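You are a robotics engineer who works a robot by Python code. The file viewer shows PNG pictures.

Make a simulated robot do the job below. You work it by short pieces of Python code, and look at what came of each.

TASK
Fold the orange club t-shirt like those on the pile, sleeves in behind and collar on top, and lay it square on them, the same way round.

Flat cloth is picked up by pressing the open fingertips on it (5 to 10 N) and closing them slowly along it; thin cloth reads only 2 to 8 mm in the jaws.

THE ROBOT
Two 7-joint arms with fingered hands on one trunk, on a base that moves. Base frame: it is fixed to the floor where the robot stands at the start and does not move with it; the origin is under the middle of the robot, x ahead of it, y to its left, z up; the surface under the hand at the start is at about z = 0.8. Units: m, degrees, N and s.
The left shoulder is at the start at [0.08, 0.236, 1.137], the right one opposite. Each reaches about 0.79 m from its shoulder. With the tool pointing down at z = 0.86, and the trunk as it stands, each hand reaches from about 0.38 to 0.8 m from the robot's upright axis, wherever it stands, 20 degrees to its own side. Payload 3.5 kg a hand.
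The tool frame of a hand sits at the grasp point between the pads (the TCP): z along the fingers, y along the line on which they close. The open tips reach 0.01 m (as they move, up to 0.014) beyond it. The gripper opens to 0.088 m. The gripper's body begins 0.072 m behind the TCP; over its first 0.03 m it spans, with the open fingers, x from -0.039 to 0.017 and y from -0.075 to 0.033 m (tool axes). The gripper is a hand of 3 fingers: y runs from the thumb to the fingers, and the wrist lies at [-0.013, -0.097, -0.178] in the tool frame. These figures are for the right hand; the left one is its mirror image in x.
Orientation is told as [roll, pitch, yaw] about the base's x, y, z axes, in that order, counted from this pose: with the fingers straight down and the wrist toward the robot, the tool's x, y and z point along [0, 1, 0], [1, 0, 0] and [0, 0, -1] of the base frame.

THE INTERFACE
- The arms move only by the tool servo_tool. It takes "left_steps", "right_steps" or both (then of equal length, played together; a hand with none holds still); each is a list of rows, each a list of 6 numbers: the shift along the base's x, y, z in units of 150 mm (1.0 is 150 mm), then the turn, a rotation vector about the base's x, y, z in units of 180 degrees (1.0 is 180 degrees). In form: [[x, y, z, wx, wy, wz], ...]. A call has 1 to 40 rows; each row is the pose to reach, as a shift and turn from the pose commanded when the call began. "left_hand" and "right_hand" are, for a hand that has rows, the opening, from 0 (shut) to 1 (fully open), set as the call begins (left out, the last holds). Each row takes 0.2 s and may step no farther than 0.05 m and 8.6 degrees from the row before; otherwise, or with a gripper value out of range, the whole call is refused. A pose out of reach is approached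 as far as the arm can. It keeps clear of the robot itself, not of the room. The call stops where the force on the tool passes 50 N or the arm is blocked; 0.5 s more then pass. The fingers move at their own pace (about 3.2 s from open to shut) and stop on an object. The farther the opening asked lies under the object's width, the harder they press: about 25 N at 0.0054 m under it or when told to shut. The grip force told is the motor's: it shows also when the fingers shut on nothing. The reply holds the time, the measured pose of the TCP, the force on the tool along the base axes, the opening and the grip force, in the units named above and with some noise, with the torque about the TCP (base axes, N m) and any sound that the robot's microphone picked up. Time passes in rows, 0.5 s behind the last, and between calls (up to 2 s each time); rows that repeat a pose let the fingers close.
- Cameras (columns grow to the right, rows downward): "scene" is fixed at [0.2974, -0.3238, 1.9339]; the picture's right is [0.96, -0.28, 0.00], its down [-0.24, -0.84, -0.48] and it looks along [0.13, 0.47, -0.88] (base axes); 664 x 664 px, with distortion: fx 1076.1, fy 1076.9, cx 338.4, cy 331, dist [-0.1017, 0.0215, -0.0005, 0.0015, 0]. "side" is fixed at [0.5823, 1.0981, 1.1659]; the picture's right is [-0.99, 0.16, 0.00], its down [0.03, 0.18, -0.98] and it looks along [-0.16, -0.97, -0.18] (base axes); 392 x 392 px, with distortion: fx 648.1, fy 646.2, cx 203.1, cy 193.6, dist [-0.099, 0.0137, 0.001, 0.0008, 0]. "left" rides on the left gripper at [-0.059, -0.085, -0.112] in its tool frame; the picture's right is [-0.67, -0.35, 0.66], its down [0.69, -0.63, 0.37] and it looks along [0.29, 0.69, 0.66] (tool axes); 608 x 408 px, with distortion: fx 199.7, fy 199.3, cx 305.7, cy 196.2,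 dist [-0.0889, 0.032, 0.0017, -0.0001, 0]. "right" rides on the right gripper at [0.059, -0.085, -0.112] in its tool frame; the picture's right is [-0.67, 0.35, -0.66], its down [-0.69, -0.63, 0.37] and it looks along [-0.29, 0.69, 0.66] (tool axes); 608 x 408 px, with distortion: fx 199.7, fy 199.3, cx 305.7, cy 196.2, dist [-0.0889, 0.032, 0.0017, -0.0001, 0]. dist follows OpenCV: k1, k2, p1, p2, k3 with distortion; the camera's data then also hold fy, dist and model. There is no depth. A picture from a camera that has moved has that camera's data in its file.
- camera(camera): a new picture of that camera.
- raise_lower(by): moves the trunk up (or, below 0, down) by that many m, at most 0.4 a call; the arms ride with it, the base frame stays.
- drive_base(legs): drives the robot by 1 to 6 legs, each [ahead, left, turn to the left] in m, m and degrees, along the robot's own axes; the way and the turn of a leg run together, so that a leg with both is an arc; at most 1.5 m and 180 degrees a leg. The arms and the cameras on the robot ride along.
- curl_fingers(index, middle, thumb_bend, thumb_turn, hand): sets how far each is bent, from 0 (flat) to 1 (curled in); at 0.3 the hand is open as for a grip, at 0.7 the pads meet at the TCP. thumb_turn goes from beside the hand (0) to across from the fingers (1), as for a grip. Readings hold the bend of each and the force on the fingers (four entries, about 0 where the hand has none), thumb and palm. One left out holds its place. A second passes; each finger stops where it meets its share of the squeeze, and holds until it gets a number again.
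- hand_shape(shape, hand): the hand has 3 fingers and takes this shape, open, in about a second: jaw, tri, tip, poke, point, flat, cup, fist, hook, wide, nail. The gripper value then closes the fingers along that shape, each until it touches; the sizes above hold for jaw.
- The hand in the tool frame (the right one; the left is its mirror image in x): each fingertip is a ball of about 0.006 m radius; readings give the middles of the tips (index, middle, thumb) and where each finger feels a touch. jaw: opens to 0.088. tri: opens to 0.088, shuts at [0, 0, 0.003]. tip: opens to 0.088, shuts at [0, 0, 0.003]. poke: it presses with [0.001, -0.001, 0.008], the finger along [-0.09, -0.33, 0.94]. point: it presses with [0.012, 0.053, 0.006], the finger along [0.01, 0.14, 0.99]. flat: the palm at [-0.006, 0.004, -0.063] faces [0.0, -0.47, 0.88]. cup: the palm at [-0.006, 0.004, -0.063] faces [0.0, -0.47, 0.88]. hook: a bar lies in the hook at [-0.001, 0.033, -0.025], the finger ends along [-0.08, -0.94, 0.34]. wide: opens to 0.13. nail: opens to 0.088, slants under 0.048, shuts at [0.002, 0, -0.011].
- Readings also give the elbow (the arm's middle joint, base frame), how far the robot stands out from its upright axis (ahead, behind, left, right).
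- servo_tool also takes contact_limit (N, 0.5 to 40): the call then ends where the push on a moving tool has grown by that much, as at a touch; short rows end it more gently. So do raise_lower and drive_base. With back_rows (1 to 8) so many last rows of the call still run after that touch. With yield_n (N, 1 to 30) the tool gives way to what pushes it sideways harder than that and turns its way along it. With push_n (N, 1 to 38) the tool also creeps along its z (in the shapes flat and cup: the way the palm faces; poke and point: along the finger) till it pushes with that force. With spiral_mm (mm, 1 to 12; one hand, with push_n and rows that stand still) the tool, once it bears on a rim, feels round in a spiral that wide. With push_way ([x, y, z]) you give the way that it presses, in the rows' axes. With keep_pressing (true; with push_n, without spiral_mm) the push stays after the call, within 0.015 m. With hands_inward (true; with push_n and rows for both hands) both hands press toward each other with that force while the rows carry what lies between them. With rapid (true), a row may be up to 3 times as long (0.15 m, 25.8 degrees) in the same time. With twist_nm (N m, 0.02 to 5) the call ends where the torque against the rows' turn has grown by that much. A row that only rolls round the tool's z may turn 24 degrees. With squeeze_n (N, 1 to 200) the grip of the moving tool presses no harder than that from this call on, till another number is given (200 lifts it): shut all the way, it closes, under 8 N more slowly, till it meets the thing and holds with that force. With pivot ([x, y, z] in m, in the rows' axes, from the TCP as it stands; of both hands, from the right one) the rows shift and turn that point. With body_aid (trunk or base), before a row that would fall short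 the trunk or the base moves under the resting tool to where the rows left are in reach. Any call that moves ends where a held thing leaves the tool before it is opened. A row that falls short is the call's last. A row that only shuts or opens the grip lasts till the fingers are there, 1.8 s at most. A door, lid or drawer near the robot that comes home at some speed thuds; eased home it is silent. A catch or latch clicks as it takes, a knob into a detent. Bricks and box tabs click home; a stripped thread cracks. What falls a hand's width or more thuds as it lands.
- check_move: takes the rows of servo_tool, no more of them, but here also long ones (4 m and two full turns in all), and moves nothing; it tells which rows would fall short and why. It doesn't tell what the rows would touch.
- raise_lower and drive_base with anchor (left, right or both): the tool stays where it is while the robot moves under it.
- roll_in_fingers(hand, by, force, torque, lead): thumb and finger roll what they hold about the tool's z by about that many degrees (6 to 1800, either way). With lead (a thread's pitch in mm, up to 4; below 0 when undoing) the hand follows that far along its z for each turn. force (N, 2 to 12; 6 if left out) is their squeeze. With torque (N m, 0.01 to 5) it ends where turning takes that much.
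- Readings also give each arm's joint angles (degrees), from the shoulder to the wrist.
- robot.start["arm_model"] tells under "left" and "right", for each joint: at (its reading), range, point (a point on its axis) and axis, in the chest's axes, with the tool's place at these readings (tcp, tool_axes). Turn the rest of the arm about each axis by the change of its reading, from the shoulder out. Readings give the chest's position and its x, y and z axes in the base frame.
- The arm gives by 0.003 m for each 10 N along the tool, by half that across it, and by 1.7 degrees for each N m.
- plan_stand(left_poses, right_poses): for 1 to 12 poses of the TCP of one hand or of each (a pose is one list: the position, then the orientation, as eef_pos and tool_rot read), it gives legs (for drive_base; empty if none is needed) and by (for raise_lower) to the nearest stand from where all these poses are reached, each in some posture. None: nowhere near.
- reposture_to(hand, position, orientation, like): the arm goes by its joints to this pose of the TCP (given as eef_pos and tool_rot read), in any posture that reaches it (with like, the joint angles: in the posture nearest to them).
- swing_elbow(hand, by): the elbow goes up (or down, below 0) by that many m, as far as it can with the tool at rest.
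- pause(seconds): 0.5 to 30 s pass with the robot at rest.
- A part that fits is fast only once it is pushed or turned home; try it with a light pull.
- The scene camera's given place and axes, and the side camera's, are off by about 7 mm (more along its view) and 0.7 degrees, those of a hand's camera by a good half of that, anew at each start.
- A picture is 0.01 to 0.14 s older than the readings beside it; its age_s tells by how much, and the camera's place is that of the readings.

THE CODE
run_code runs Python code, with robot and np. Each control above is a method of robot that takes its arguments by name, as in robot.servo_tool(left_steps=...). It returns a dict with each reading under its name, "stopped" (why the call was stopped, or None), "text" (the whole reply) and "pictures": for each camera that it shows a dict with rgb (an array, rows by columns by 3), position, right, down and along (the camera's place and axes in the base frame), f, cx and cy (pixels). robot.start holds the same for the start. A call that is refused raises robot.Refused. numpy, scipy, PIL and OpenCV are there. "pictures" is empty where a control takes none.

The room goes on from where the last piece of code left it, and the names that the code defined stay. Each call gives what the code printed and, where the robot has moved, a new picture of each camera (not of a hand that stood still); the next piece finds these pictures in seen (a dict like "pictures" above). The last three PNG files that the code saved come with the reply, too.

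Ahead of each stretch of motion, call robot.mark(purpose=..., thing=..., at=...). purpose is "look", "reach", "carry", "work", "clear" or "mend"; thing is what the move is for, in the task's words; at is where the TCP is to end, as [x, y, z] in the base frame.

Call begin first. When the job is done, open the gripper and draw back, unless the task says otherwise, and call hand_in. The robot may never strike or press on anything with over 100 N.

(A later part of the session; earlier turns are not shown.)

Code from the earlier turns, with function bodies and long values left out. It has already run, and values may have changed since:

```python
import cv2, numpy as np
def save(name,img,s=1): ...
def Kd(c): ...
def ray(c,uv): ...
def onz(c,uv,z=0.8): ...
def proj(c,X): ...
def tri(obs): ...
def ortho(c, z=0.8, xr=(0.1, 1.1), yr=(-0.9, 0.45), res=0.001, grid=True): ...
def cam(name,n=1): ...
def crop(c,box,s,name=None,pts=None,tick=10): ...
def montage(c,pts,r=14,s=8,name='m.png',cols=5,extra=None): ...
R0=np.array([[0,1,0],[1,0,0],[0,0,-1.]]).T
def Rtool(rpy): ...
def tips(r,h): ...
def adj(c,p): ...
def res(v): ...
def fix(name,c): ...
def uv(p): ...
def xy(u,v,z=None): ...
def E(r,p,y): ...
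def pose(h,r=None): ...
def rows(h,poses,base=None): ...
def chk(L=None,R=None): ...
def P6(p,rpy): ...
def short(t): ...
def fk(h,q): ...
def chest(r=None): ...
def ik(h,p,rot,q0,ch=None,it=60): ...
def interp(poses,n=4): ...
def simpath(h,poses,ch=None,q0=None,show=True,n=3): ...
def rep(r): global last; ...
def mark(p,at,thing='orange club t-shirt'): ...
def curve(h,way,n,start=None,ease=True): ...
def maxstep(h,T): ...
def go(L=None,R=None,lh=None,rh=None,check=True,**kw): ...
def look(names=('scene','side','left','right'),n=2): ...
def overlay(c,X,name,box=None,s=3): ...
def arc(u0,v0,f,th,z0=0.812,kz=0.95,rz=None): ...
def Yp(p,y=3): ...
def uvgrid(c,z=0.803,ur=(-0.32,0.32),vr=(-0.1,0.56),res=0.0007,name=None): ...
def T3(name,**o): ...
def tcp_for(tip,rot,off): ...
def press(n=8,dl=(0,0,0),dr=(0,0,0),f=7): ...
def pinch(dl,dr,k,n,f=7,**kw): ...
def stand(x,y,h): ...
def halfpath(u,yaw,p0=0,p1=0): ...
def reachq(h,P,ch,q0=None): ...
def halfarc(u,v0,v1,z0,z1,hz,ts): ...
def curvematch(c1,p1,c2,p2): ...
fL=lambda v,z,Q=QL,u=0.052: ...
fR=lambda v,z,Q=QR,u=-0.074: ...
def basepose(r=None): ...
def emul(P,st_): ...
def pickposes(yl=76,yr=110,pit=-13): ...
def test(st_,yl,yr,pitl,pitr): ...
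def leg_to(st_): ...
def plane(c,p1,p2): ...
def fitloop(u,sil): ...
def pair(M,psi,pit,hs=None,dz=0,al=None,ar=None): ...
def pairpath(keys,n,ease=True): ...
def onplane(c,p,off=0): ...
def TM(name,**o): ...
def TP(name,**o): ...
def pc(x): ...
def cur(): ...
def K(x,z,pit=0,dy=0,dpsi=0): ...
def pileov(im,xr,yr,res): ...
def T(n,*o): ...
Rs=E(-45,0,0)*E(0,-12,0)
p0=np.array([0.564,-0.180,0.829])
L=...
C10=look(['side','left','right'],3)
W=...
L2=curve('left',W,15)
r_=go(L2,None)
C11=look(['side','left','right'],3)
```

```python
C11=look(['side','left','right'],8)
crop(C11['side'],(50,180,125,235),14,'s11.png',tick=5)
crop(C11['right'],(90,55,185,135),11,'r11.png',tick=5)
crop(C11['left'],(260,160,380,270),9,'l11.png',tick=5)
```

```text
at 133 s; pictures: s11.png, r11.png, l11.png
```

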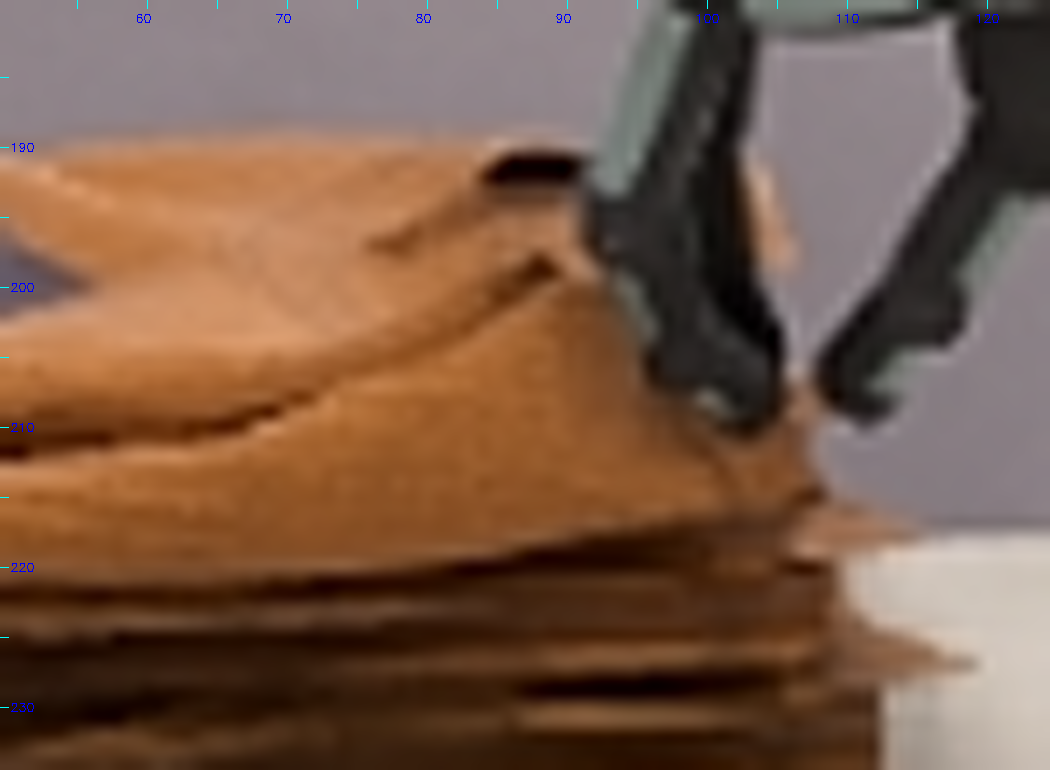

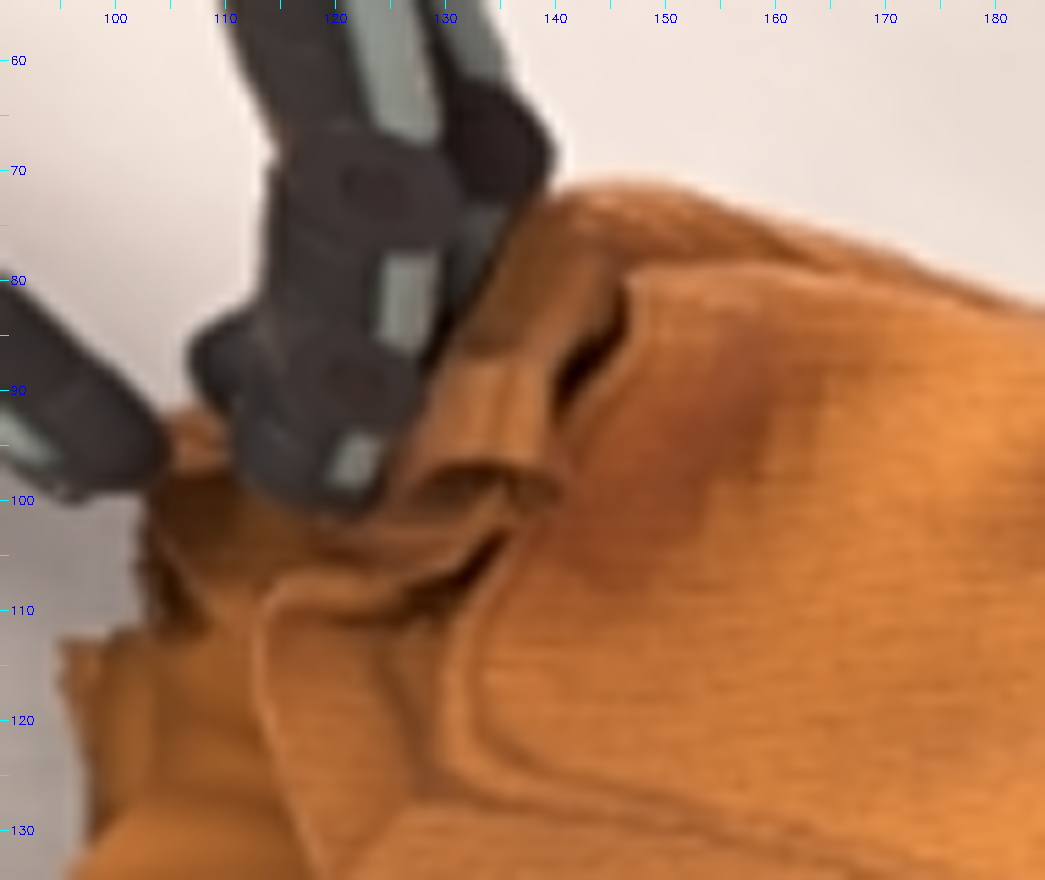

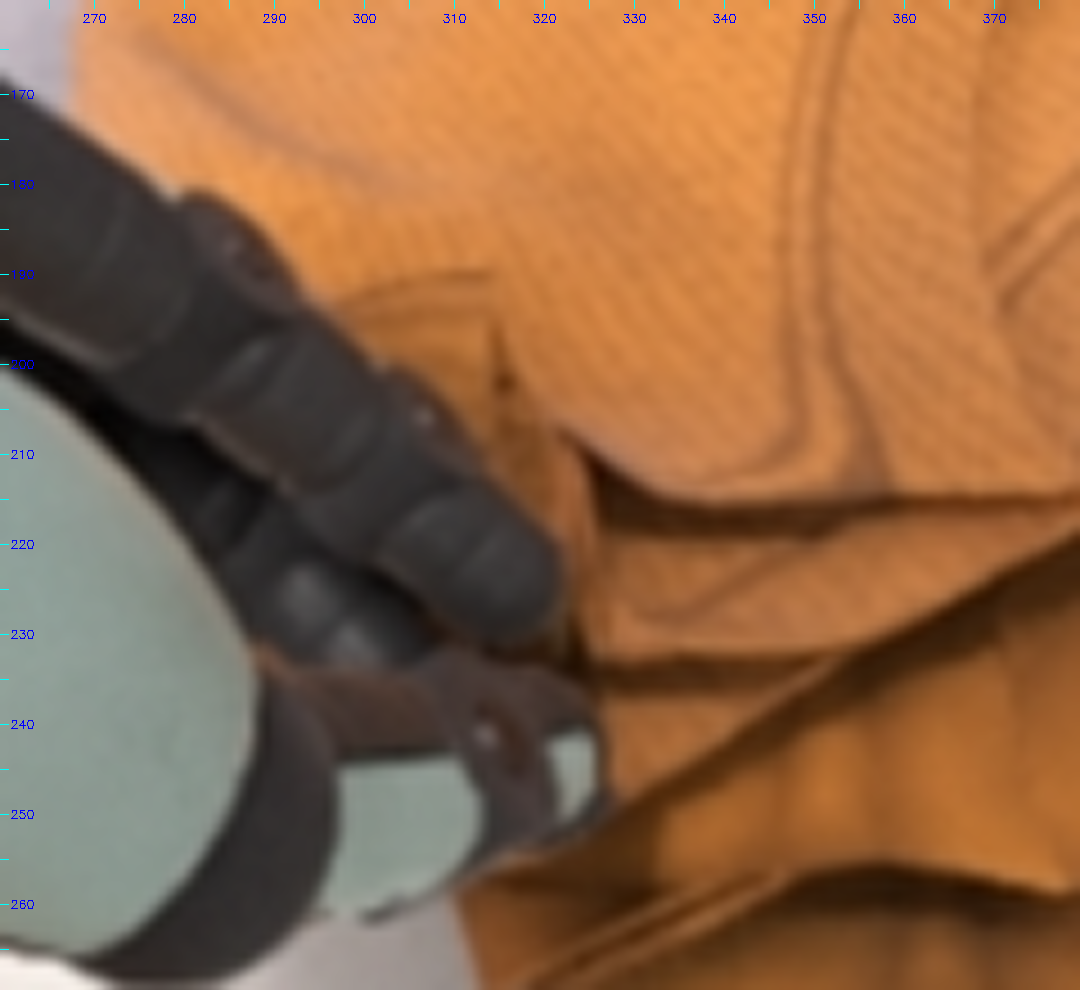

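```python
W=[(np.array([0.561,-0.238,0.886]),E(-17,0,0)*E(0,-15,0)),(np.array([0.564,-0.220,0.887]),E(-12,0,0)*E(0,-20,0))]
L3=curve('left',W,5)
mark('mend',W[-1][0],'hem corner of the orange club t-shirt')
r_=go(L3,None)
print(tips(r_,'left').round(4),r_['left_elbow'])
C12=look(['side','left','right'],6)
crop(C12['side'],(50,180,125,235),14,'s12.png',tick=5)
crop(C12['right'],(80,45,185,135),10,'r12.png',tick=5)
crop(C12['left'],(260,140,420,280),7,'l12.png',tick=5)
```

```text
t 134.6 stopped: None
  l [ 0.5635 -0.2198  0.8878] uv [ 0.0197 -0.0402] [-12.7, -19.6, 4.4] F [-0.7, -0.6, 1.5] w 0.0039 gf 0.1 ff [0.0, 0.0, 0.0, 0.1, 0.0, 0.0] q [  72.   56.  -43.  130.   61. -105.  114.]
  r [ 0.619  -0.4902  1.0302] uv [ 0.0612 -0.3131] [-0.1, 0.0, 28.1] F [-1.2, 0.0, 0.1] w 0.0512 gf 0.1 ff [0.1, 0.0, 0.0, 0.1, 0.1, 0.1] q [116.  70. -69.  93. 118. -84.  50.]
[[ 0.5717 -0.2254  0.8876]
 [ 0.5718 -0.2108  0.8866]
 [ 0.5564 -0.2211  0.8838]] [0.341, 0.088, 0.938]
at 135 s; pictures: scene, left, side, s12.png, r12.png, l12.png
```

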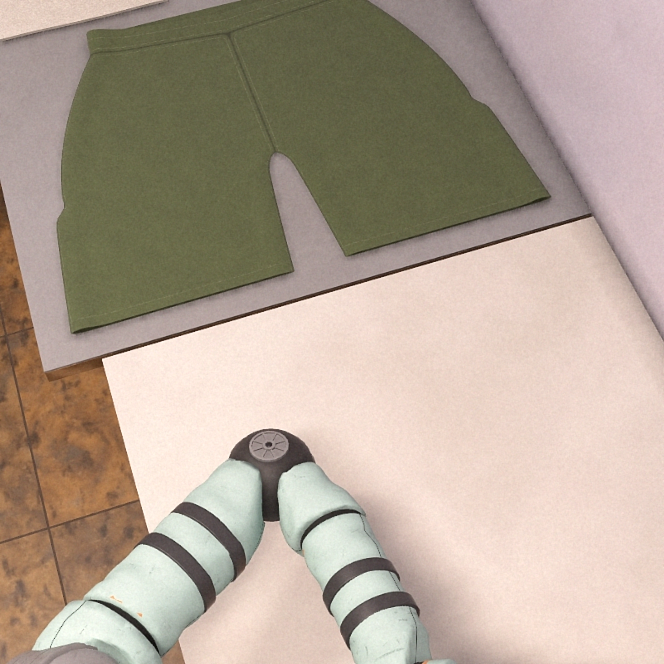

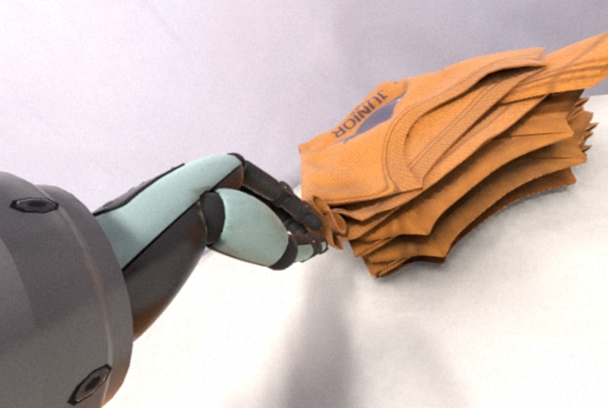

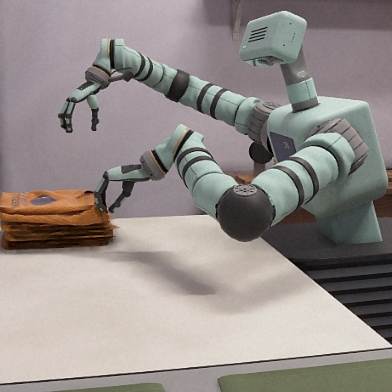

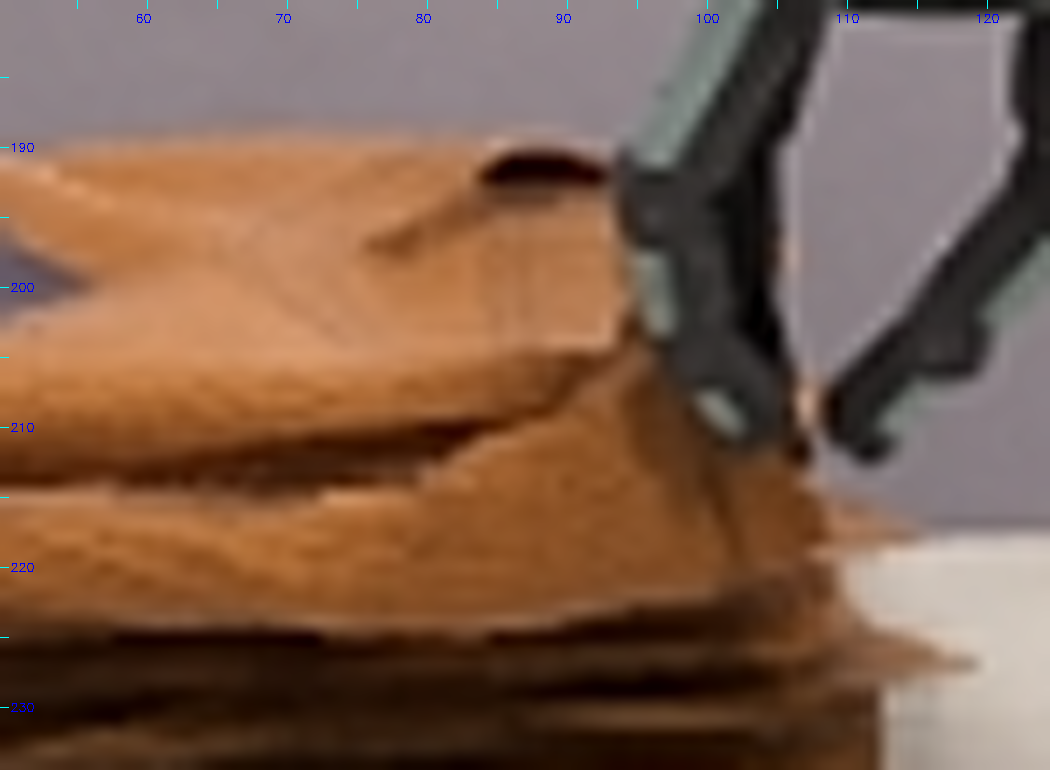

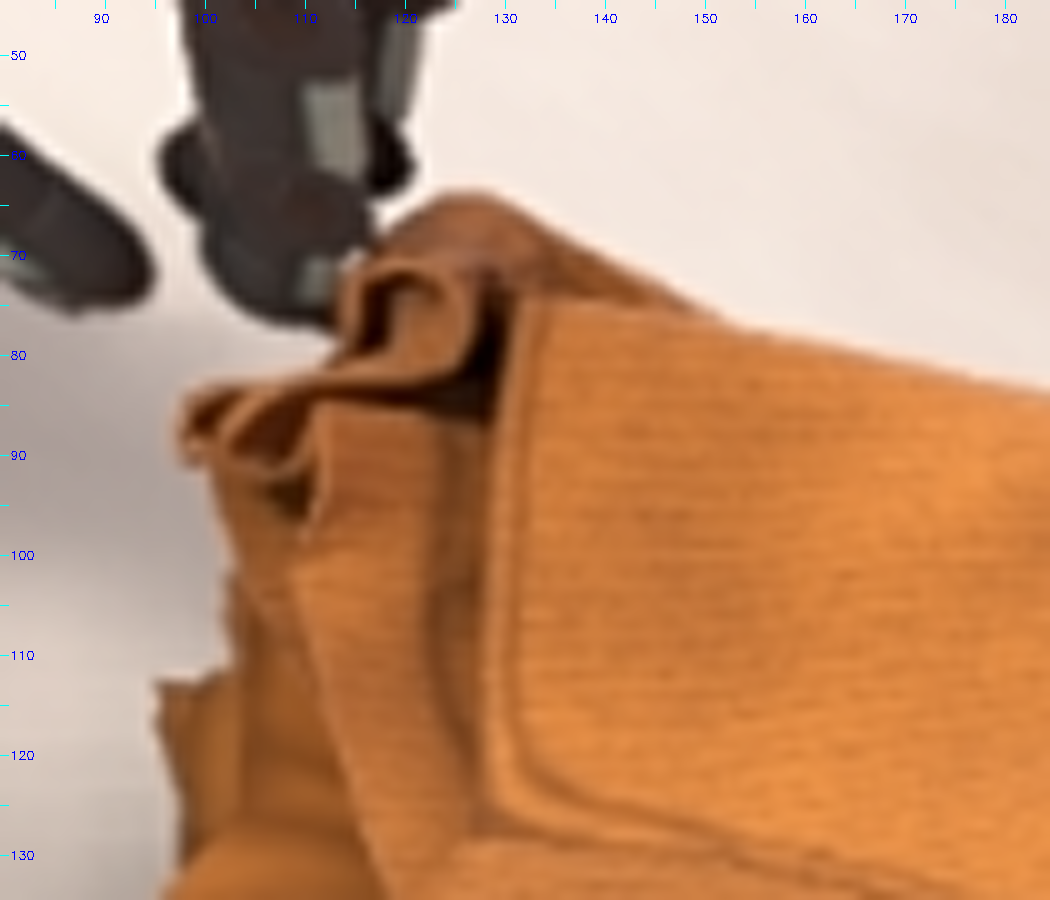

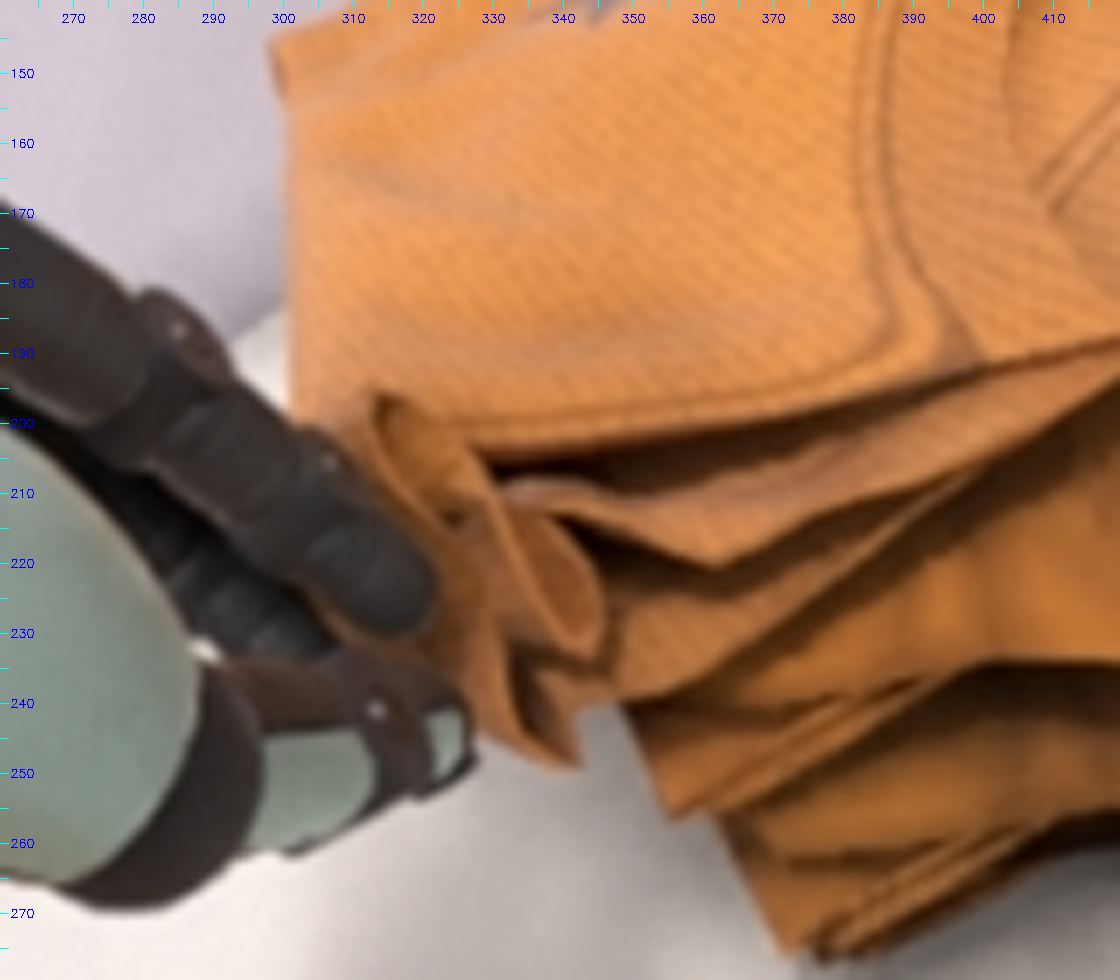

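```python
l,r,s=C12['left'],C12['right'],C12['side']
T('tip',(l,(314,196)),(r,(122,70.5)))
T('tip3',(l,(314,196)),(r,(122,70.5)),(s,(94.5,202)))
T('base corner',(l,(342,249)),(r,(98,89)))
T('inner valley',(l,(343,233)),(r,(106,92)))
T('inner ridge',(l,(334,209)),(r,(112,85)))
T('kink',(l,(361,220)),(r,(109,101)))
T('bulge',(r,(127,64)),(s,(92,208)))
T('shoulder',(r,(131.5,74)),(s,(92,205)))
T('collar tip',(l,(416,189)),(r,(122,135)))
print(onz(r,[(127,64),(140,71),(150,76)],0.88).round(3))
print(onz(r,[(131.5,74),(129,90),(128,110),(128,125)],0.884).round(3))
print(r_['text'][:900])
```

```text
tip [ 0.5807 -0.2348  0.9042] [0.0016, 0.0016]
tip3 [ 0.586  -0.2316  0.8993] [0.003, 0.0047, 0.0036]
base corner [ 0.5602 -0.2299  0.8642] [0.0012, 0.0012]
inner valley [ 0.5657 -0.2377  0.8711] [0.0001, 0.0001]
inner ridge [ 0.5701 -0.2431  0.8903] [0.0002, 0.0002]
kink [ 0.5642 -0.254   0.8743] [0.0006, 0.0006]
bulge [ 0.5938 -0.2054  0.8902] [0.0005, 0.0005]
shoulder [ 0.5936 -0.2232  0.8927] [0.0007, 0.0007]
collar tip [ 0.5653 -0.2983  0.8699] [0.0, 0.0]
[[ 0.596 -0.194  0.88 ]
 [ 0.608 -0.202  0.88 ]
 [ 0.618 -0.208  0.88 ]]
[[ 0.596 -0.214  0.884]
 [ 0.586 -0.241  0.884]
 [ 0.577 -0.272  0.884]
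 [ 0.572 -0.294  0.884]]
clock: 134.6
left_eef_pos: [0.5635, -0.2198, 0.8878]
left_tool_rot: [-12.7, -19.6, 4.4]
left_ft_force: [-0.7, -0.6, 1.5]
left_wrist_torque: [0.03, 0.09, 0.15]
left_grip_width: 0.0039
left_gripper_force: 0.1
left_shape: jaw
left_bend: [0.68, 0.69, 0.68, 1.0]
left_finger forces: [0.0, 0.0, 0.0, 0.1, 0.0, 0.0]
left_fingertips: [[-0.0054, 0.0072, 0.0041], [0.009, 0.008, 0.0022], [-0.0004, -0.0081, 0.0015]]
left_joint angles: [71.5, 56.4, -43.4, 129.9, 61.2, -104.7, 114.5]
left_elbow: [0.341, 0.088, 0.938]
right_eef_pos: [0.619, -0.4902, 1.0302]
right_tool_rot: [-0.1, 0.0, 28.1]
right_ft_force: [-1.2, 0.0, 0.1]
right_wrist_torque: [-0.01, -0.32, 0.08]
right_grip_width: 0.0512
right_gripper_force: 0.1
right_shape: jaw
right_bend: [0.46, 0.46, 0.48, 1.0]
right_finger forces: [0.1, 0.0, 0.0, 0.1, 0.1, 0.1]
right_fingertips: [[0.0051, 0.0322, 0.003], [-0.0084, 0.0323, 0.0047], [0.0001, -0.0329, 0
at 135 s; pictures: none, as the robot has not moved
```

```python
W=[(np.array([0.566,-0.200,0.890]),Yp(-18,-20)),(np.array([0.567,-0.182,0.905]),Yp(-18,-48)),(np.array([0.567,-0.188,0.928]),Yp(-18,-75))]
L4=curve('left',W,14)
print(robot.check_move(left_steps=rows('left',L4))['text'][:600])
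mark('mend',W[-1][0],'hem corner of the orange club t-shirt')
r_=go(L4,None,lh=0.42)
print(tips(r_,'left').round(4),r_['left_elbow'])
C13=look(['side','left','right'],6)
crop(C13['side'],(40,170,135,245),11,'s13.png',tick=5)
crop(C13['right'],(60,35,185,135),9,'r13.png',tick=5)
crop(C13['left'],(240,100,480,320),4.5,'l13.png',tick=10)
```

```text
every row is in reach
left fingertips at the last pose, as now bent (base frame): [[0.565, -0.197, 0.926], [0.578, -0.194, 0.927], [0.566, -0.182, 0.923]]
t 138.0 stopped: None
  l [ 0.5667 -0.1882  0.9279] uv [ 0.0246 -0.0088] [-0.3, -18.1, -75.0] F [-1.7, 1.3, -0.8] w 0.0367 gf 0.1 ff [0.1, 0.1, 0.0, 0.0, 0.0, 0.0] q [ 72.  66. -33.  98. 133. -74. -13.]
  r [ 0.6191 -0.49    1.0302] uv [ 0.0613 -0.3129] [-0.1, 0.0, 28.1] F [-0.8, 0.5, -0.2] w 0.0512 gf 0.1 ff [0.1, 0.1, 0.0, 0.0, 0.0, 0.1] q [116.  70. -69.  93. 118. -84.  50.]
[[ 0.5685 -0.2125  0.932 ]
 [ 0.5809 -0.2092  0.9331]
 [ 0.5617 -0.1658  0.9185]] [0.32, 0.121, 0.976]
at 138 s; pictures: scene, left, side, s13.png, r13.png, l13.png
```

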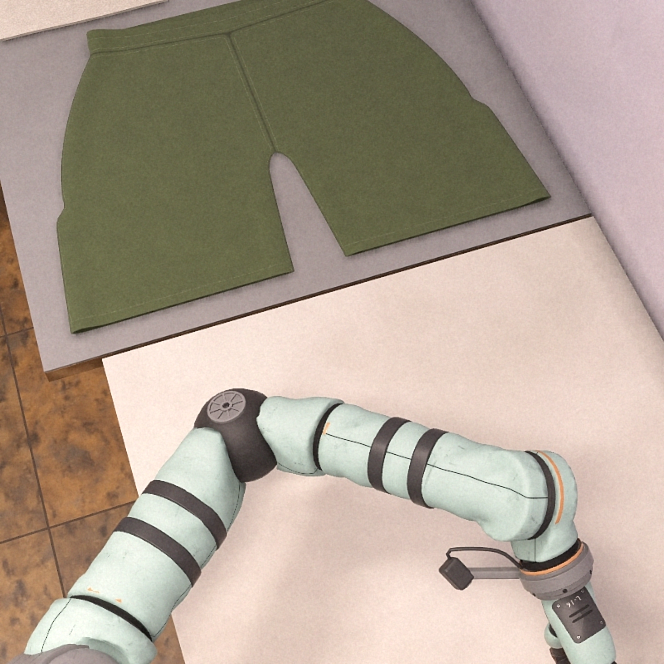

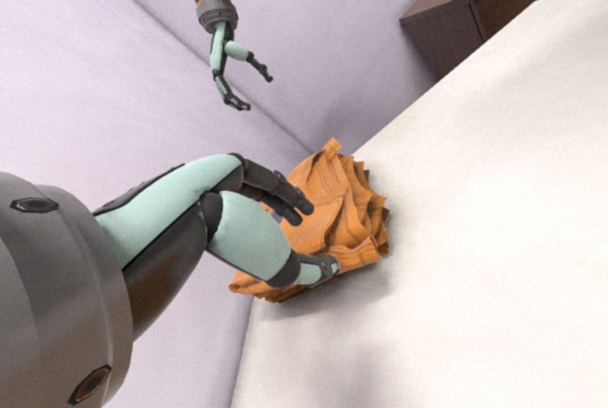

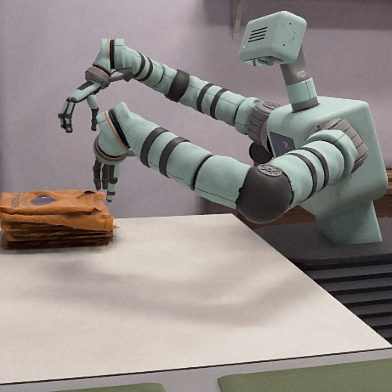

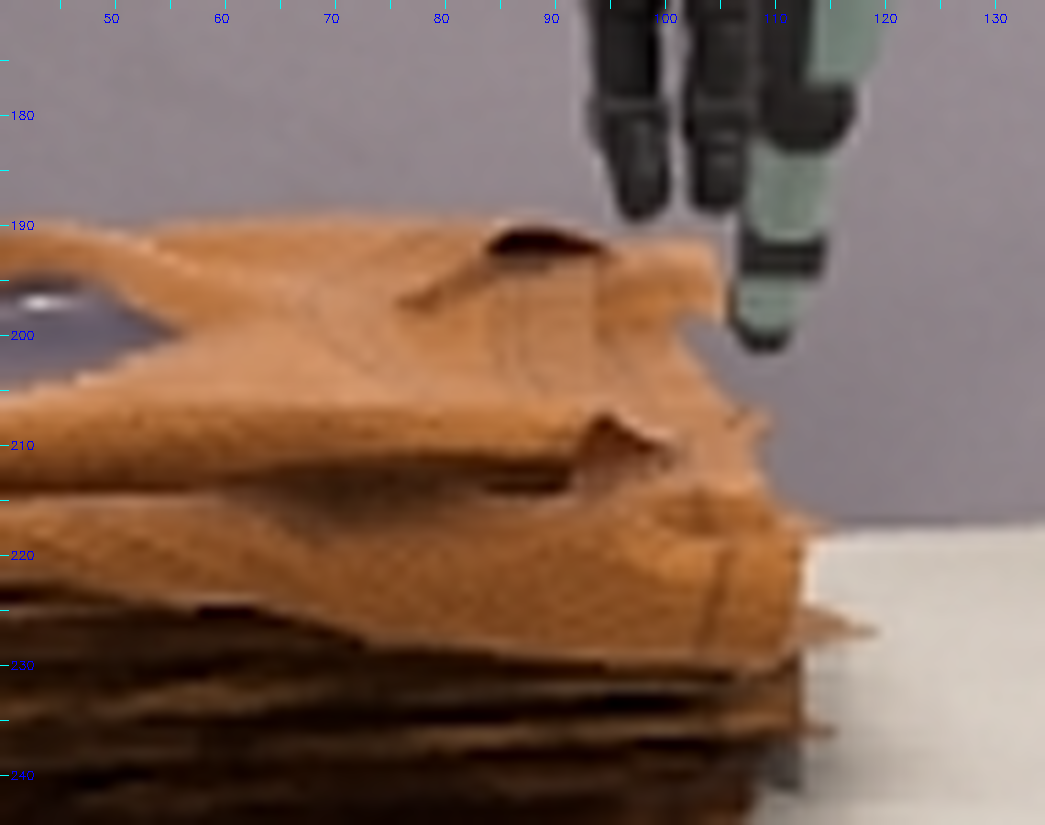

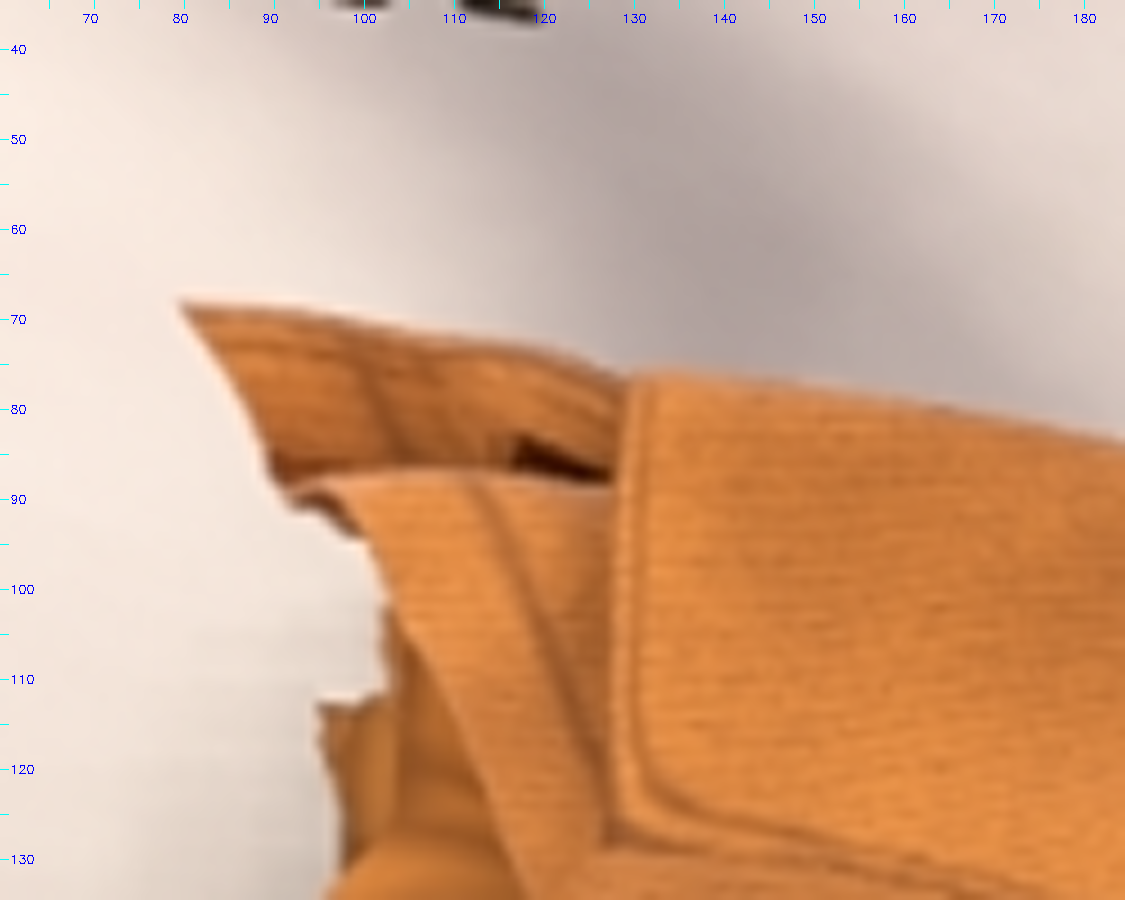

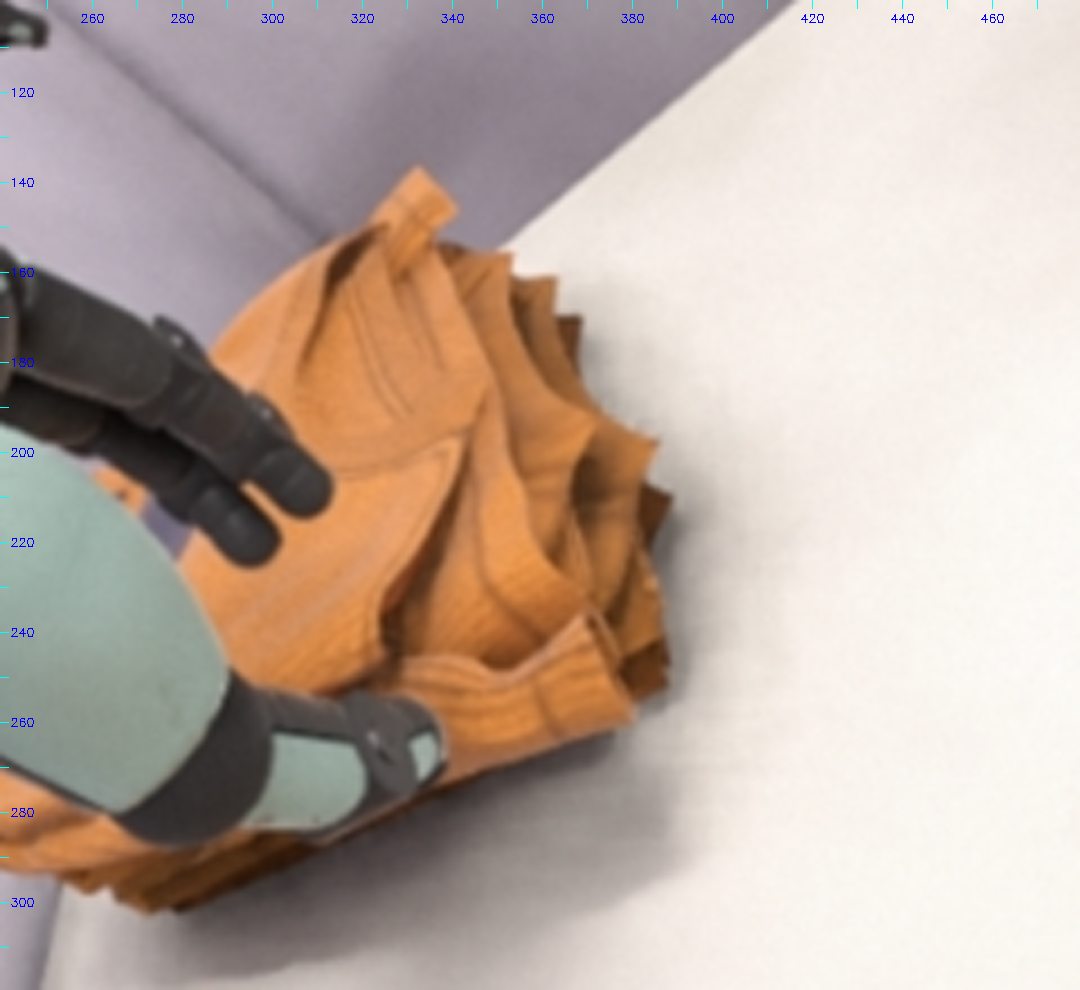

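```python
l,r,s=C13['left'],C13['right'],C13['side']
T('tip',(l,(371,236)),(r,(80,68.5)))
T('tip3',(l,(371,236)),(r,(80,68.5)),(s,(112,219)))
T('top stitch',(l,(357,249)),(r,(98,70.5)),(s,(104.5,220)))
T('low outer',(l,(380,258)),(s,(111,230)))
T('valley',(l,(377,247)),(r,(90.5,89)))
T('ridge',(l,(362,223)),(r,(97,88.5)))
T('ridge stitch',(l,(349,231)),(r,(112,88)),(s,(103,215)))
T('shoulder',(l,(324,246)),(r,(129,76)),(s,(92,210)))
print(onz(r,[(129,76),(128,90),(128,110),(128,125)],0.882).round(3))
```

```text
tip [ 0.5513 -0.2093  0.8711] [0.0011, 0.0011]
tip3 [ 0.5527 -0.2088  0.868 ] [0.0029, 0.0022, 0.0031]
top stitch [ 0.5684 -0.2041  0.867 ] [0.0021, 0.0018, 0.0026]
low outer [ 0.5581 -0.2028  0.8442] [0.0015, 0.0015]
valley [ 0.5577 -0.2141  0.847 ] [0.0008, 0.0008]
ridge [ 0.5587 -0.2317  0.868 ] [0.0009, 0.0009]
ridge stitch [ 0.5728 -0.2289  0.8699] [0.0002, 0.0005, 0.0006]
shoulder [ 0.5942 -0.2157  0.8831] [0.0016, 0.002, 0.0008]
[[ 0.593 -0.216  0.882]
 [ 0.586 -0.24   0.882]
 [ 0.578 -0.271  0.882]
 [ 0.572 -0.292  0.882]]
at 138 s; pictures: none, as the robot has not moved
```

```python
Rg=Yp(-20,-88)
off=np.array(r_['left_fingertips'])[:2].mean(0)
pA=tcp_for([0.566,-0.2235,0.885],Rg,off); pB=tcp_for([0.566,-0.2215,0.863],Rg,off)
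L5=curve('left',[(pA,Rg),(pB,Rg)],8)
ya=(Rg.as_matrix()@R0)[:,1]
pC=pB+ya*0.016
Wc=[(np.array([0.564,-0.230,0.877]),Yp(-5,-88)),(np.array([0.564,-0.250,0.882]),Yp(10,-88)),(np.array([0.564,-0.272,0.883]),Yp(25,-88))]
Lc=curve('left',Wc,12,start=(pC,Rg))
print(pA,pB,pC)
t=robot.check_move(left_steps=rows('left',L5+[(pC,Rg)]+Lc))['text'];print(t[:900])
mark('mend',pB,'hem corner of the orange club t-shirt')
r_=go(L5,None)
print(tips(r_,'left').round(4),r_['left_elbow'])
C14=look(['side','left','right'],4)
crop(C14['side'],(40,170,135,245),11,'s14.png',tick=5)
crop(C14['right'],(60,35,185,135),9,'r14.png',tick=5)
crop(C14['left'],(250,150,410,290),7,'l14.png',tick=10)
```

```text
[ 0.5633 -0.1998  0.8796] [ 0.5633 -0.1978  0.8576] [ 0.5638 -0.2128  0.8631]
every row is in reach
left fingertips at the last pose, as now bent (base frame): [[0.56, -0.292, 0.869], [0.574, -0.292, 0.87], [0.564, -0.249, 0.891]]
t 139.9 stopped: None
  l [ 0.5637 -0.1976  0.8571] uv [ 0.0211 -0.018 ] [0.3, -20.3, -88.2] F [-0.6, 1.2, 1.0] w 0.0367 gf 0.1 ff [0.0, 0.1, 0.1, 0.1, 0.0, 0.0] q [ 66.  57. -32.  91. 139. -81. -31.]
  r [ 0.6191 -0.4901  1.0303] uv [ 0.0613 -0.313 ] [-0.1, 0.0, 28.1] F [-0.9, 0.2, -0.2] w 0.0512 gf 0.1 ff [0.1, 0.1, 0.1, 0.0, 0.0, 0.0] q [116.  70. -69.  93. 118. -84.  50.]
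[[ 0.56   -0.2215  0.862 ]
 [ 0.5728 -0.2211  0.8633]
 [ 0.564  -0.175   0.8468]] [0.327, 0.099, 0.927]
at 140 s; pictures: scene, left, side, s14.png, r14.png, l14.png
```

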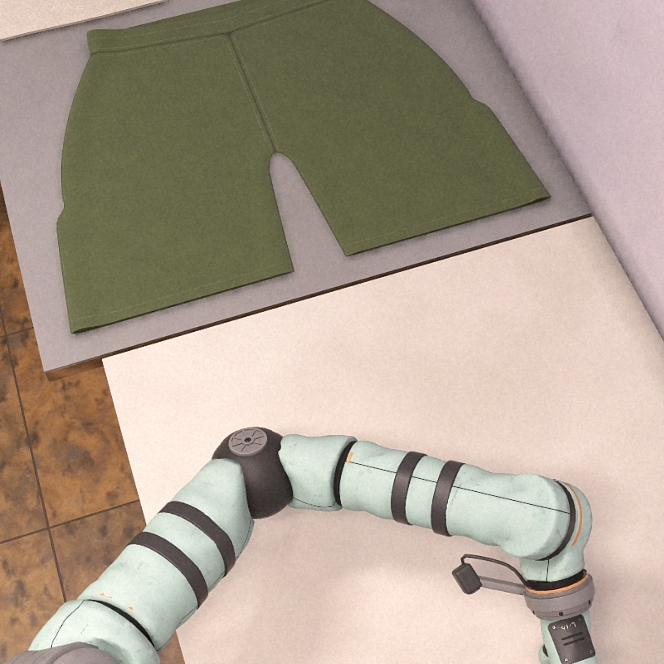

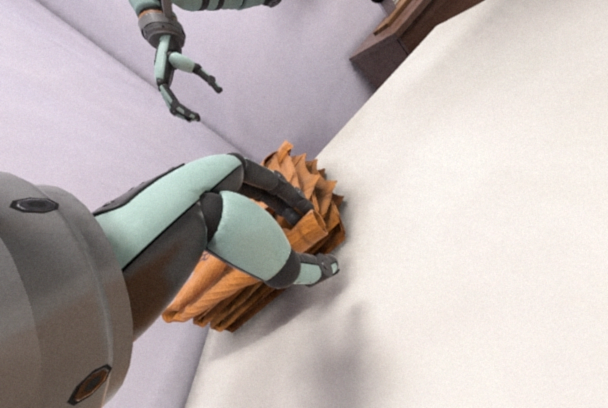

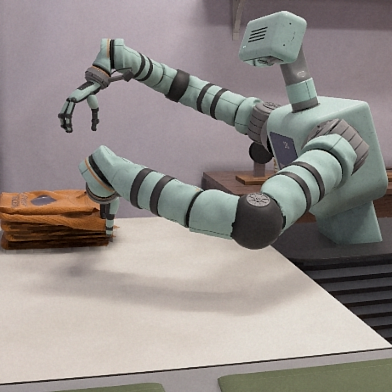

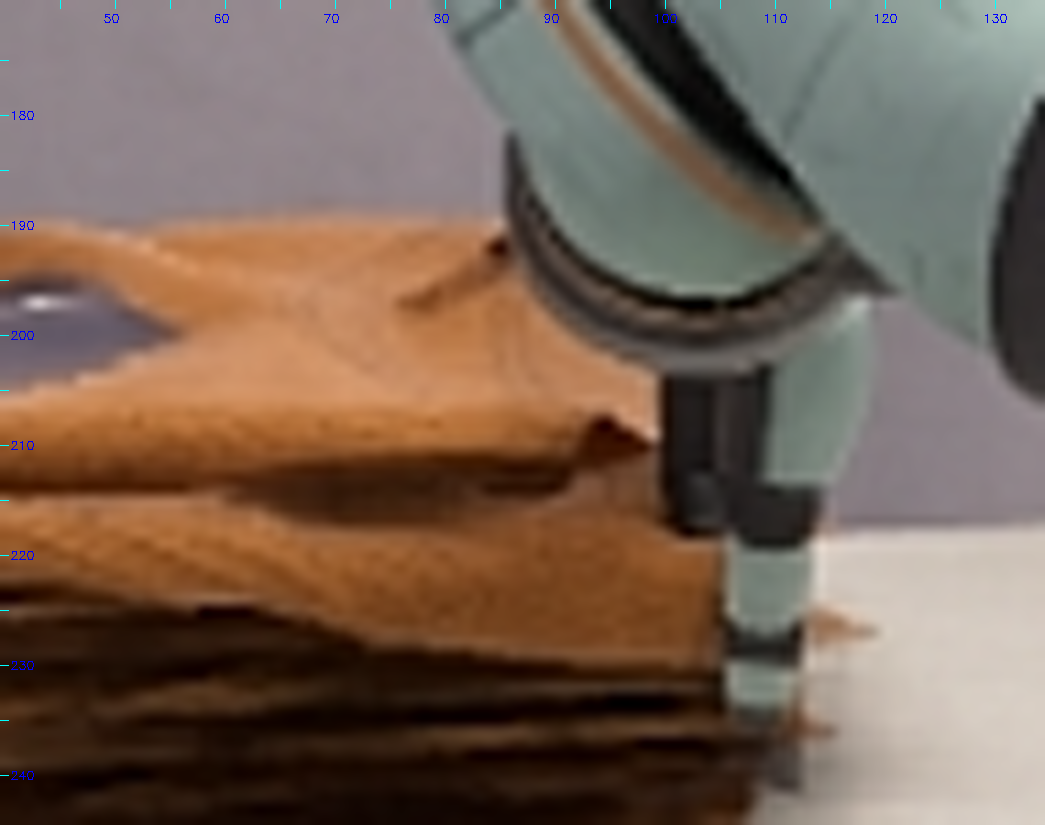

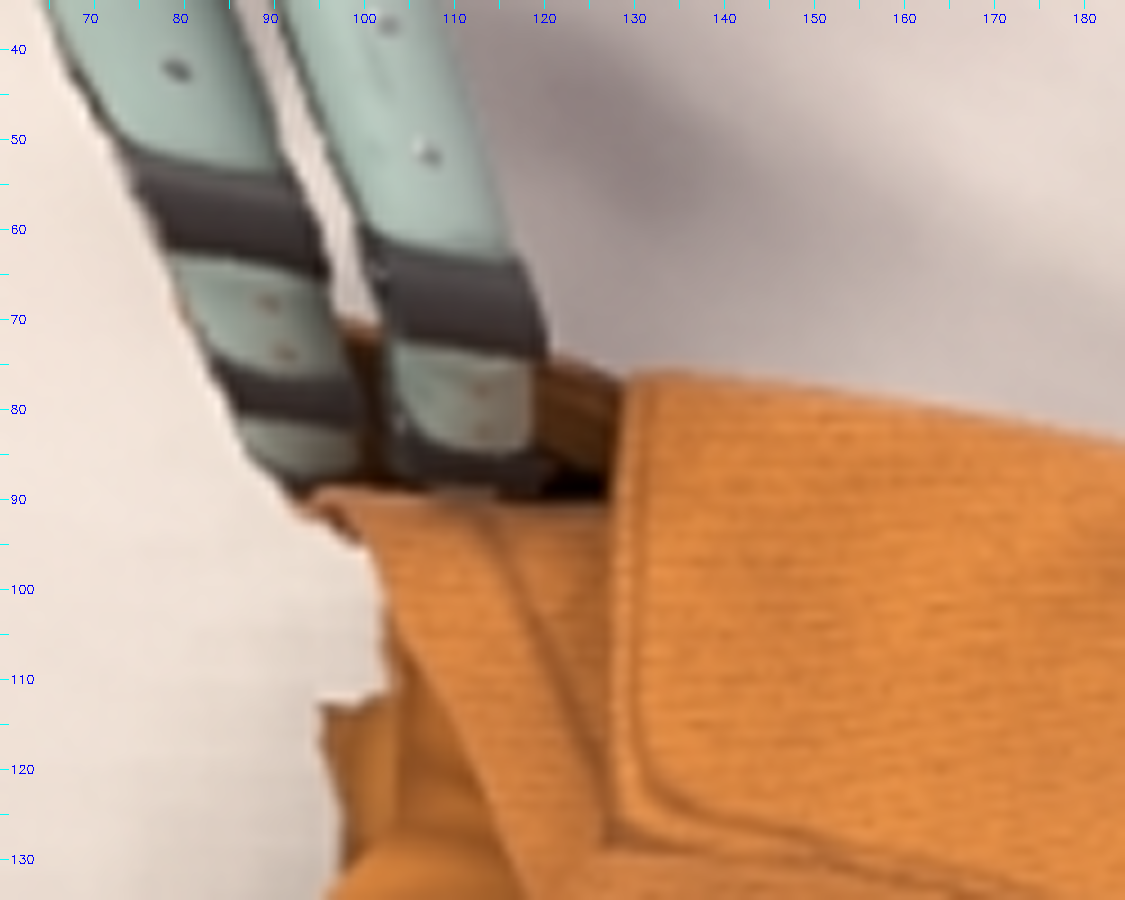

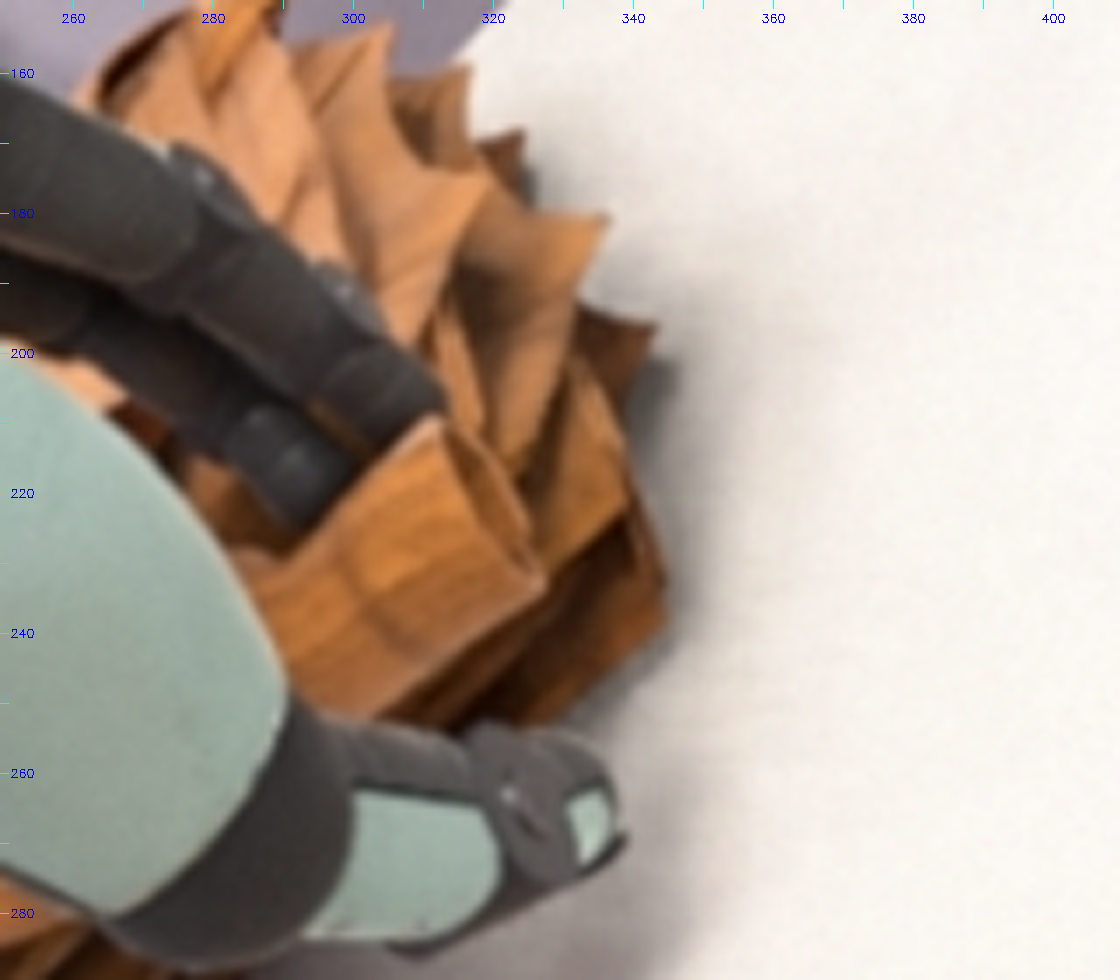

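```python
p,_=pose('left')
pC=pB+ya*0.014+np.array([0,0,-0.002])
Lq=[(pB+(pC-pB)*min(1,(i+1)/7),Rg) for i in range(9)]
mark('mend',pC,'hem corner of the orange club t-shirt')
r_=go(Lq,None,lh=0.0,check=False)
print(tips(r_,'left').round(4))
C15=look(['side','left','right'],3)
crop(C15['left'],(250,150,410,290),7,'l15.png',tick=10)
```

```text
t 142.2 stopped: None
  l [ 0.5636 -0.211   0.8606] uv [ 0.0203 -0.0314] [-0.2, -19.6, -88.1] F [-1.1, 0.2, -0.3] w 0.0 gf 24.8 ff [0.0, 0.0, 0.0, 0.0, 0.0, 0.0] q [ 68.  56. -34.  91. 137. -81. -29.]
  r [ 0.619  -0.4901  1.0303] uv [ 0.0612 -0.313 ] [-0.1, 0.0, 28.1] F [-1.0, 0.2, -0.2] w 0.0512 gf 0.1 ff [0.0, 0.0, 0.0, 0.0, 0.0, 0.0] q [116.  70. -69.  93. 118. -84.  50.]
[[ 0.5588 -0.2138  0.8587]
 [ 0.5735 -0.2133  0.8569]
 [ 0.5645 -0.2068  0.8552]]
at 142 s; pictures: scene, left, side, l15.png
```

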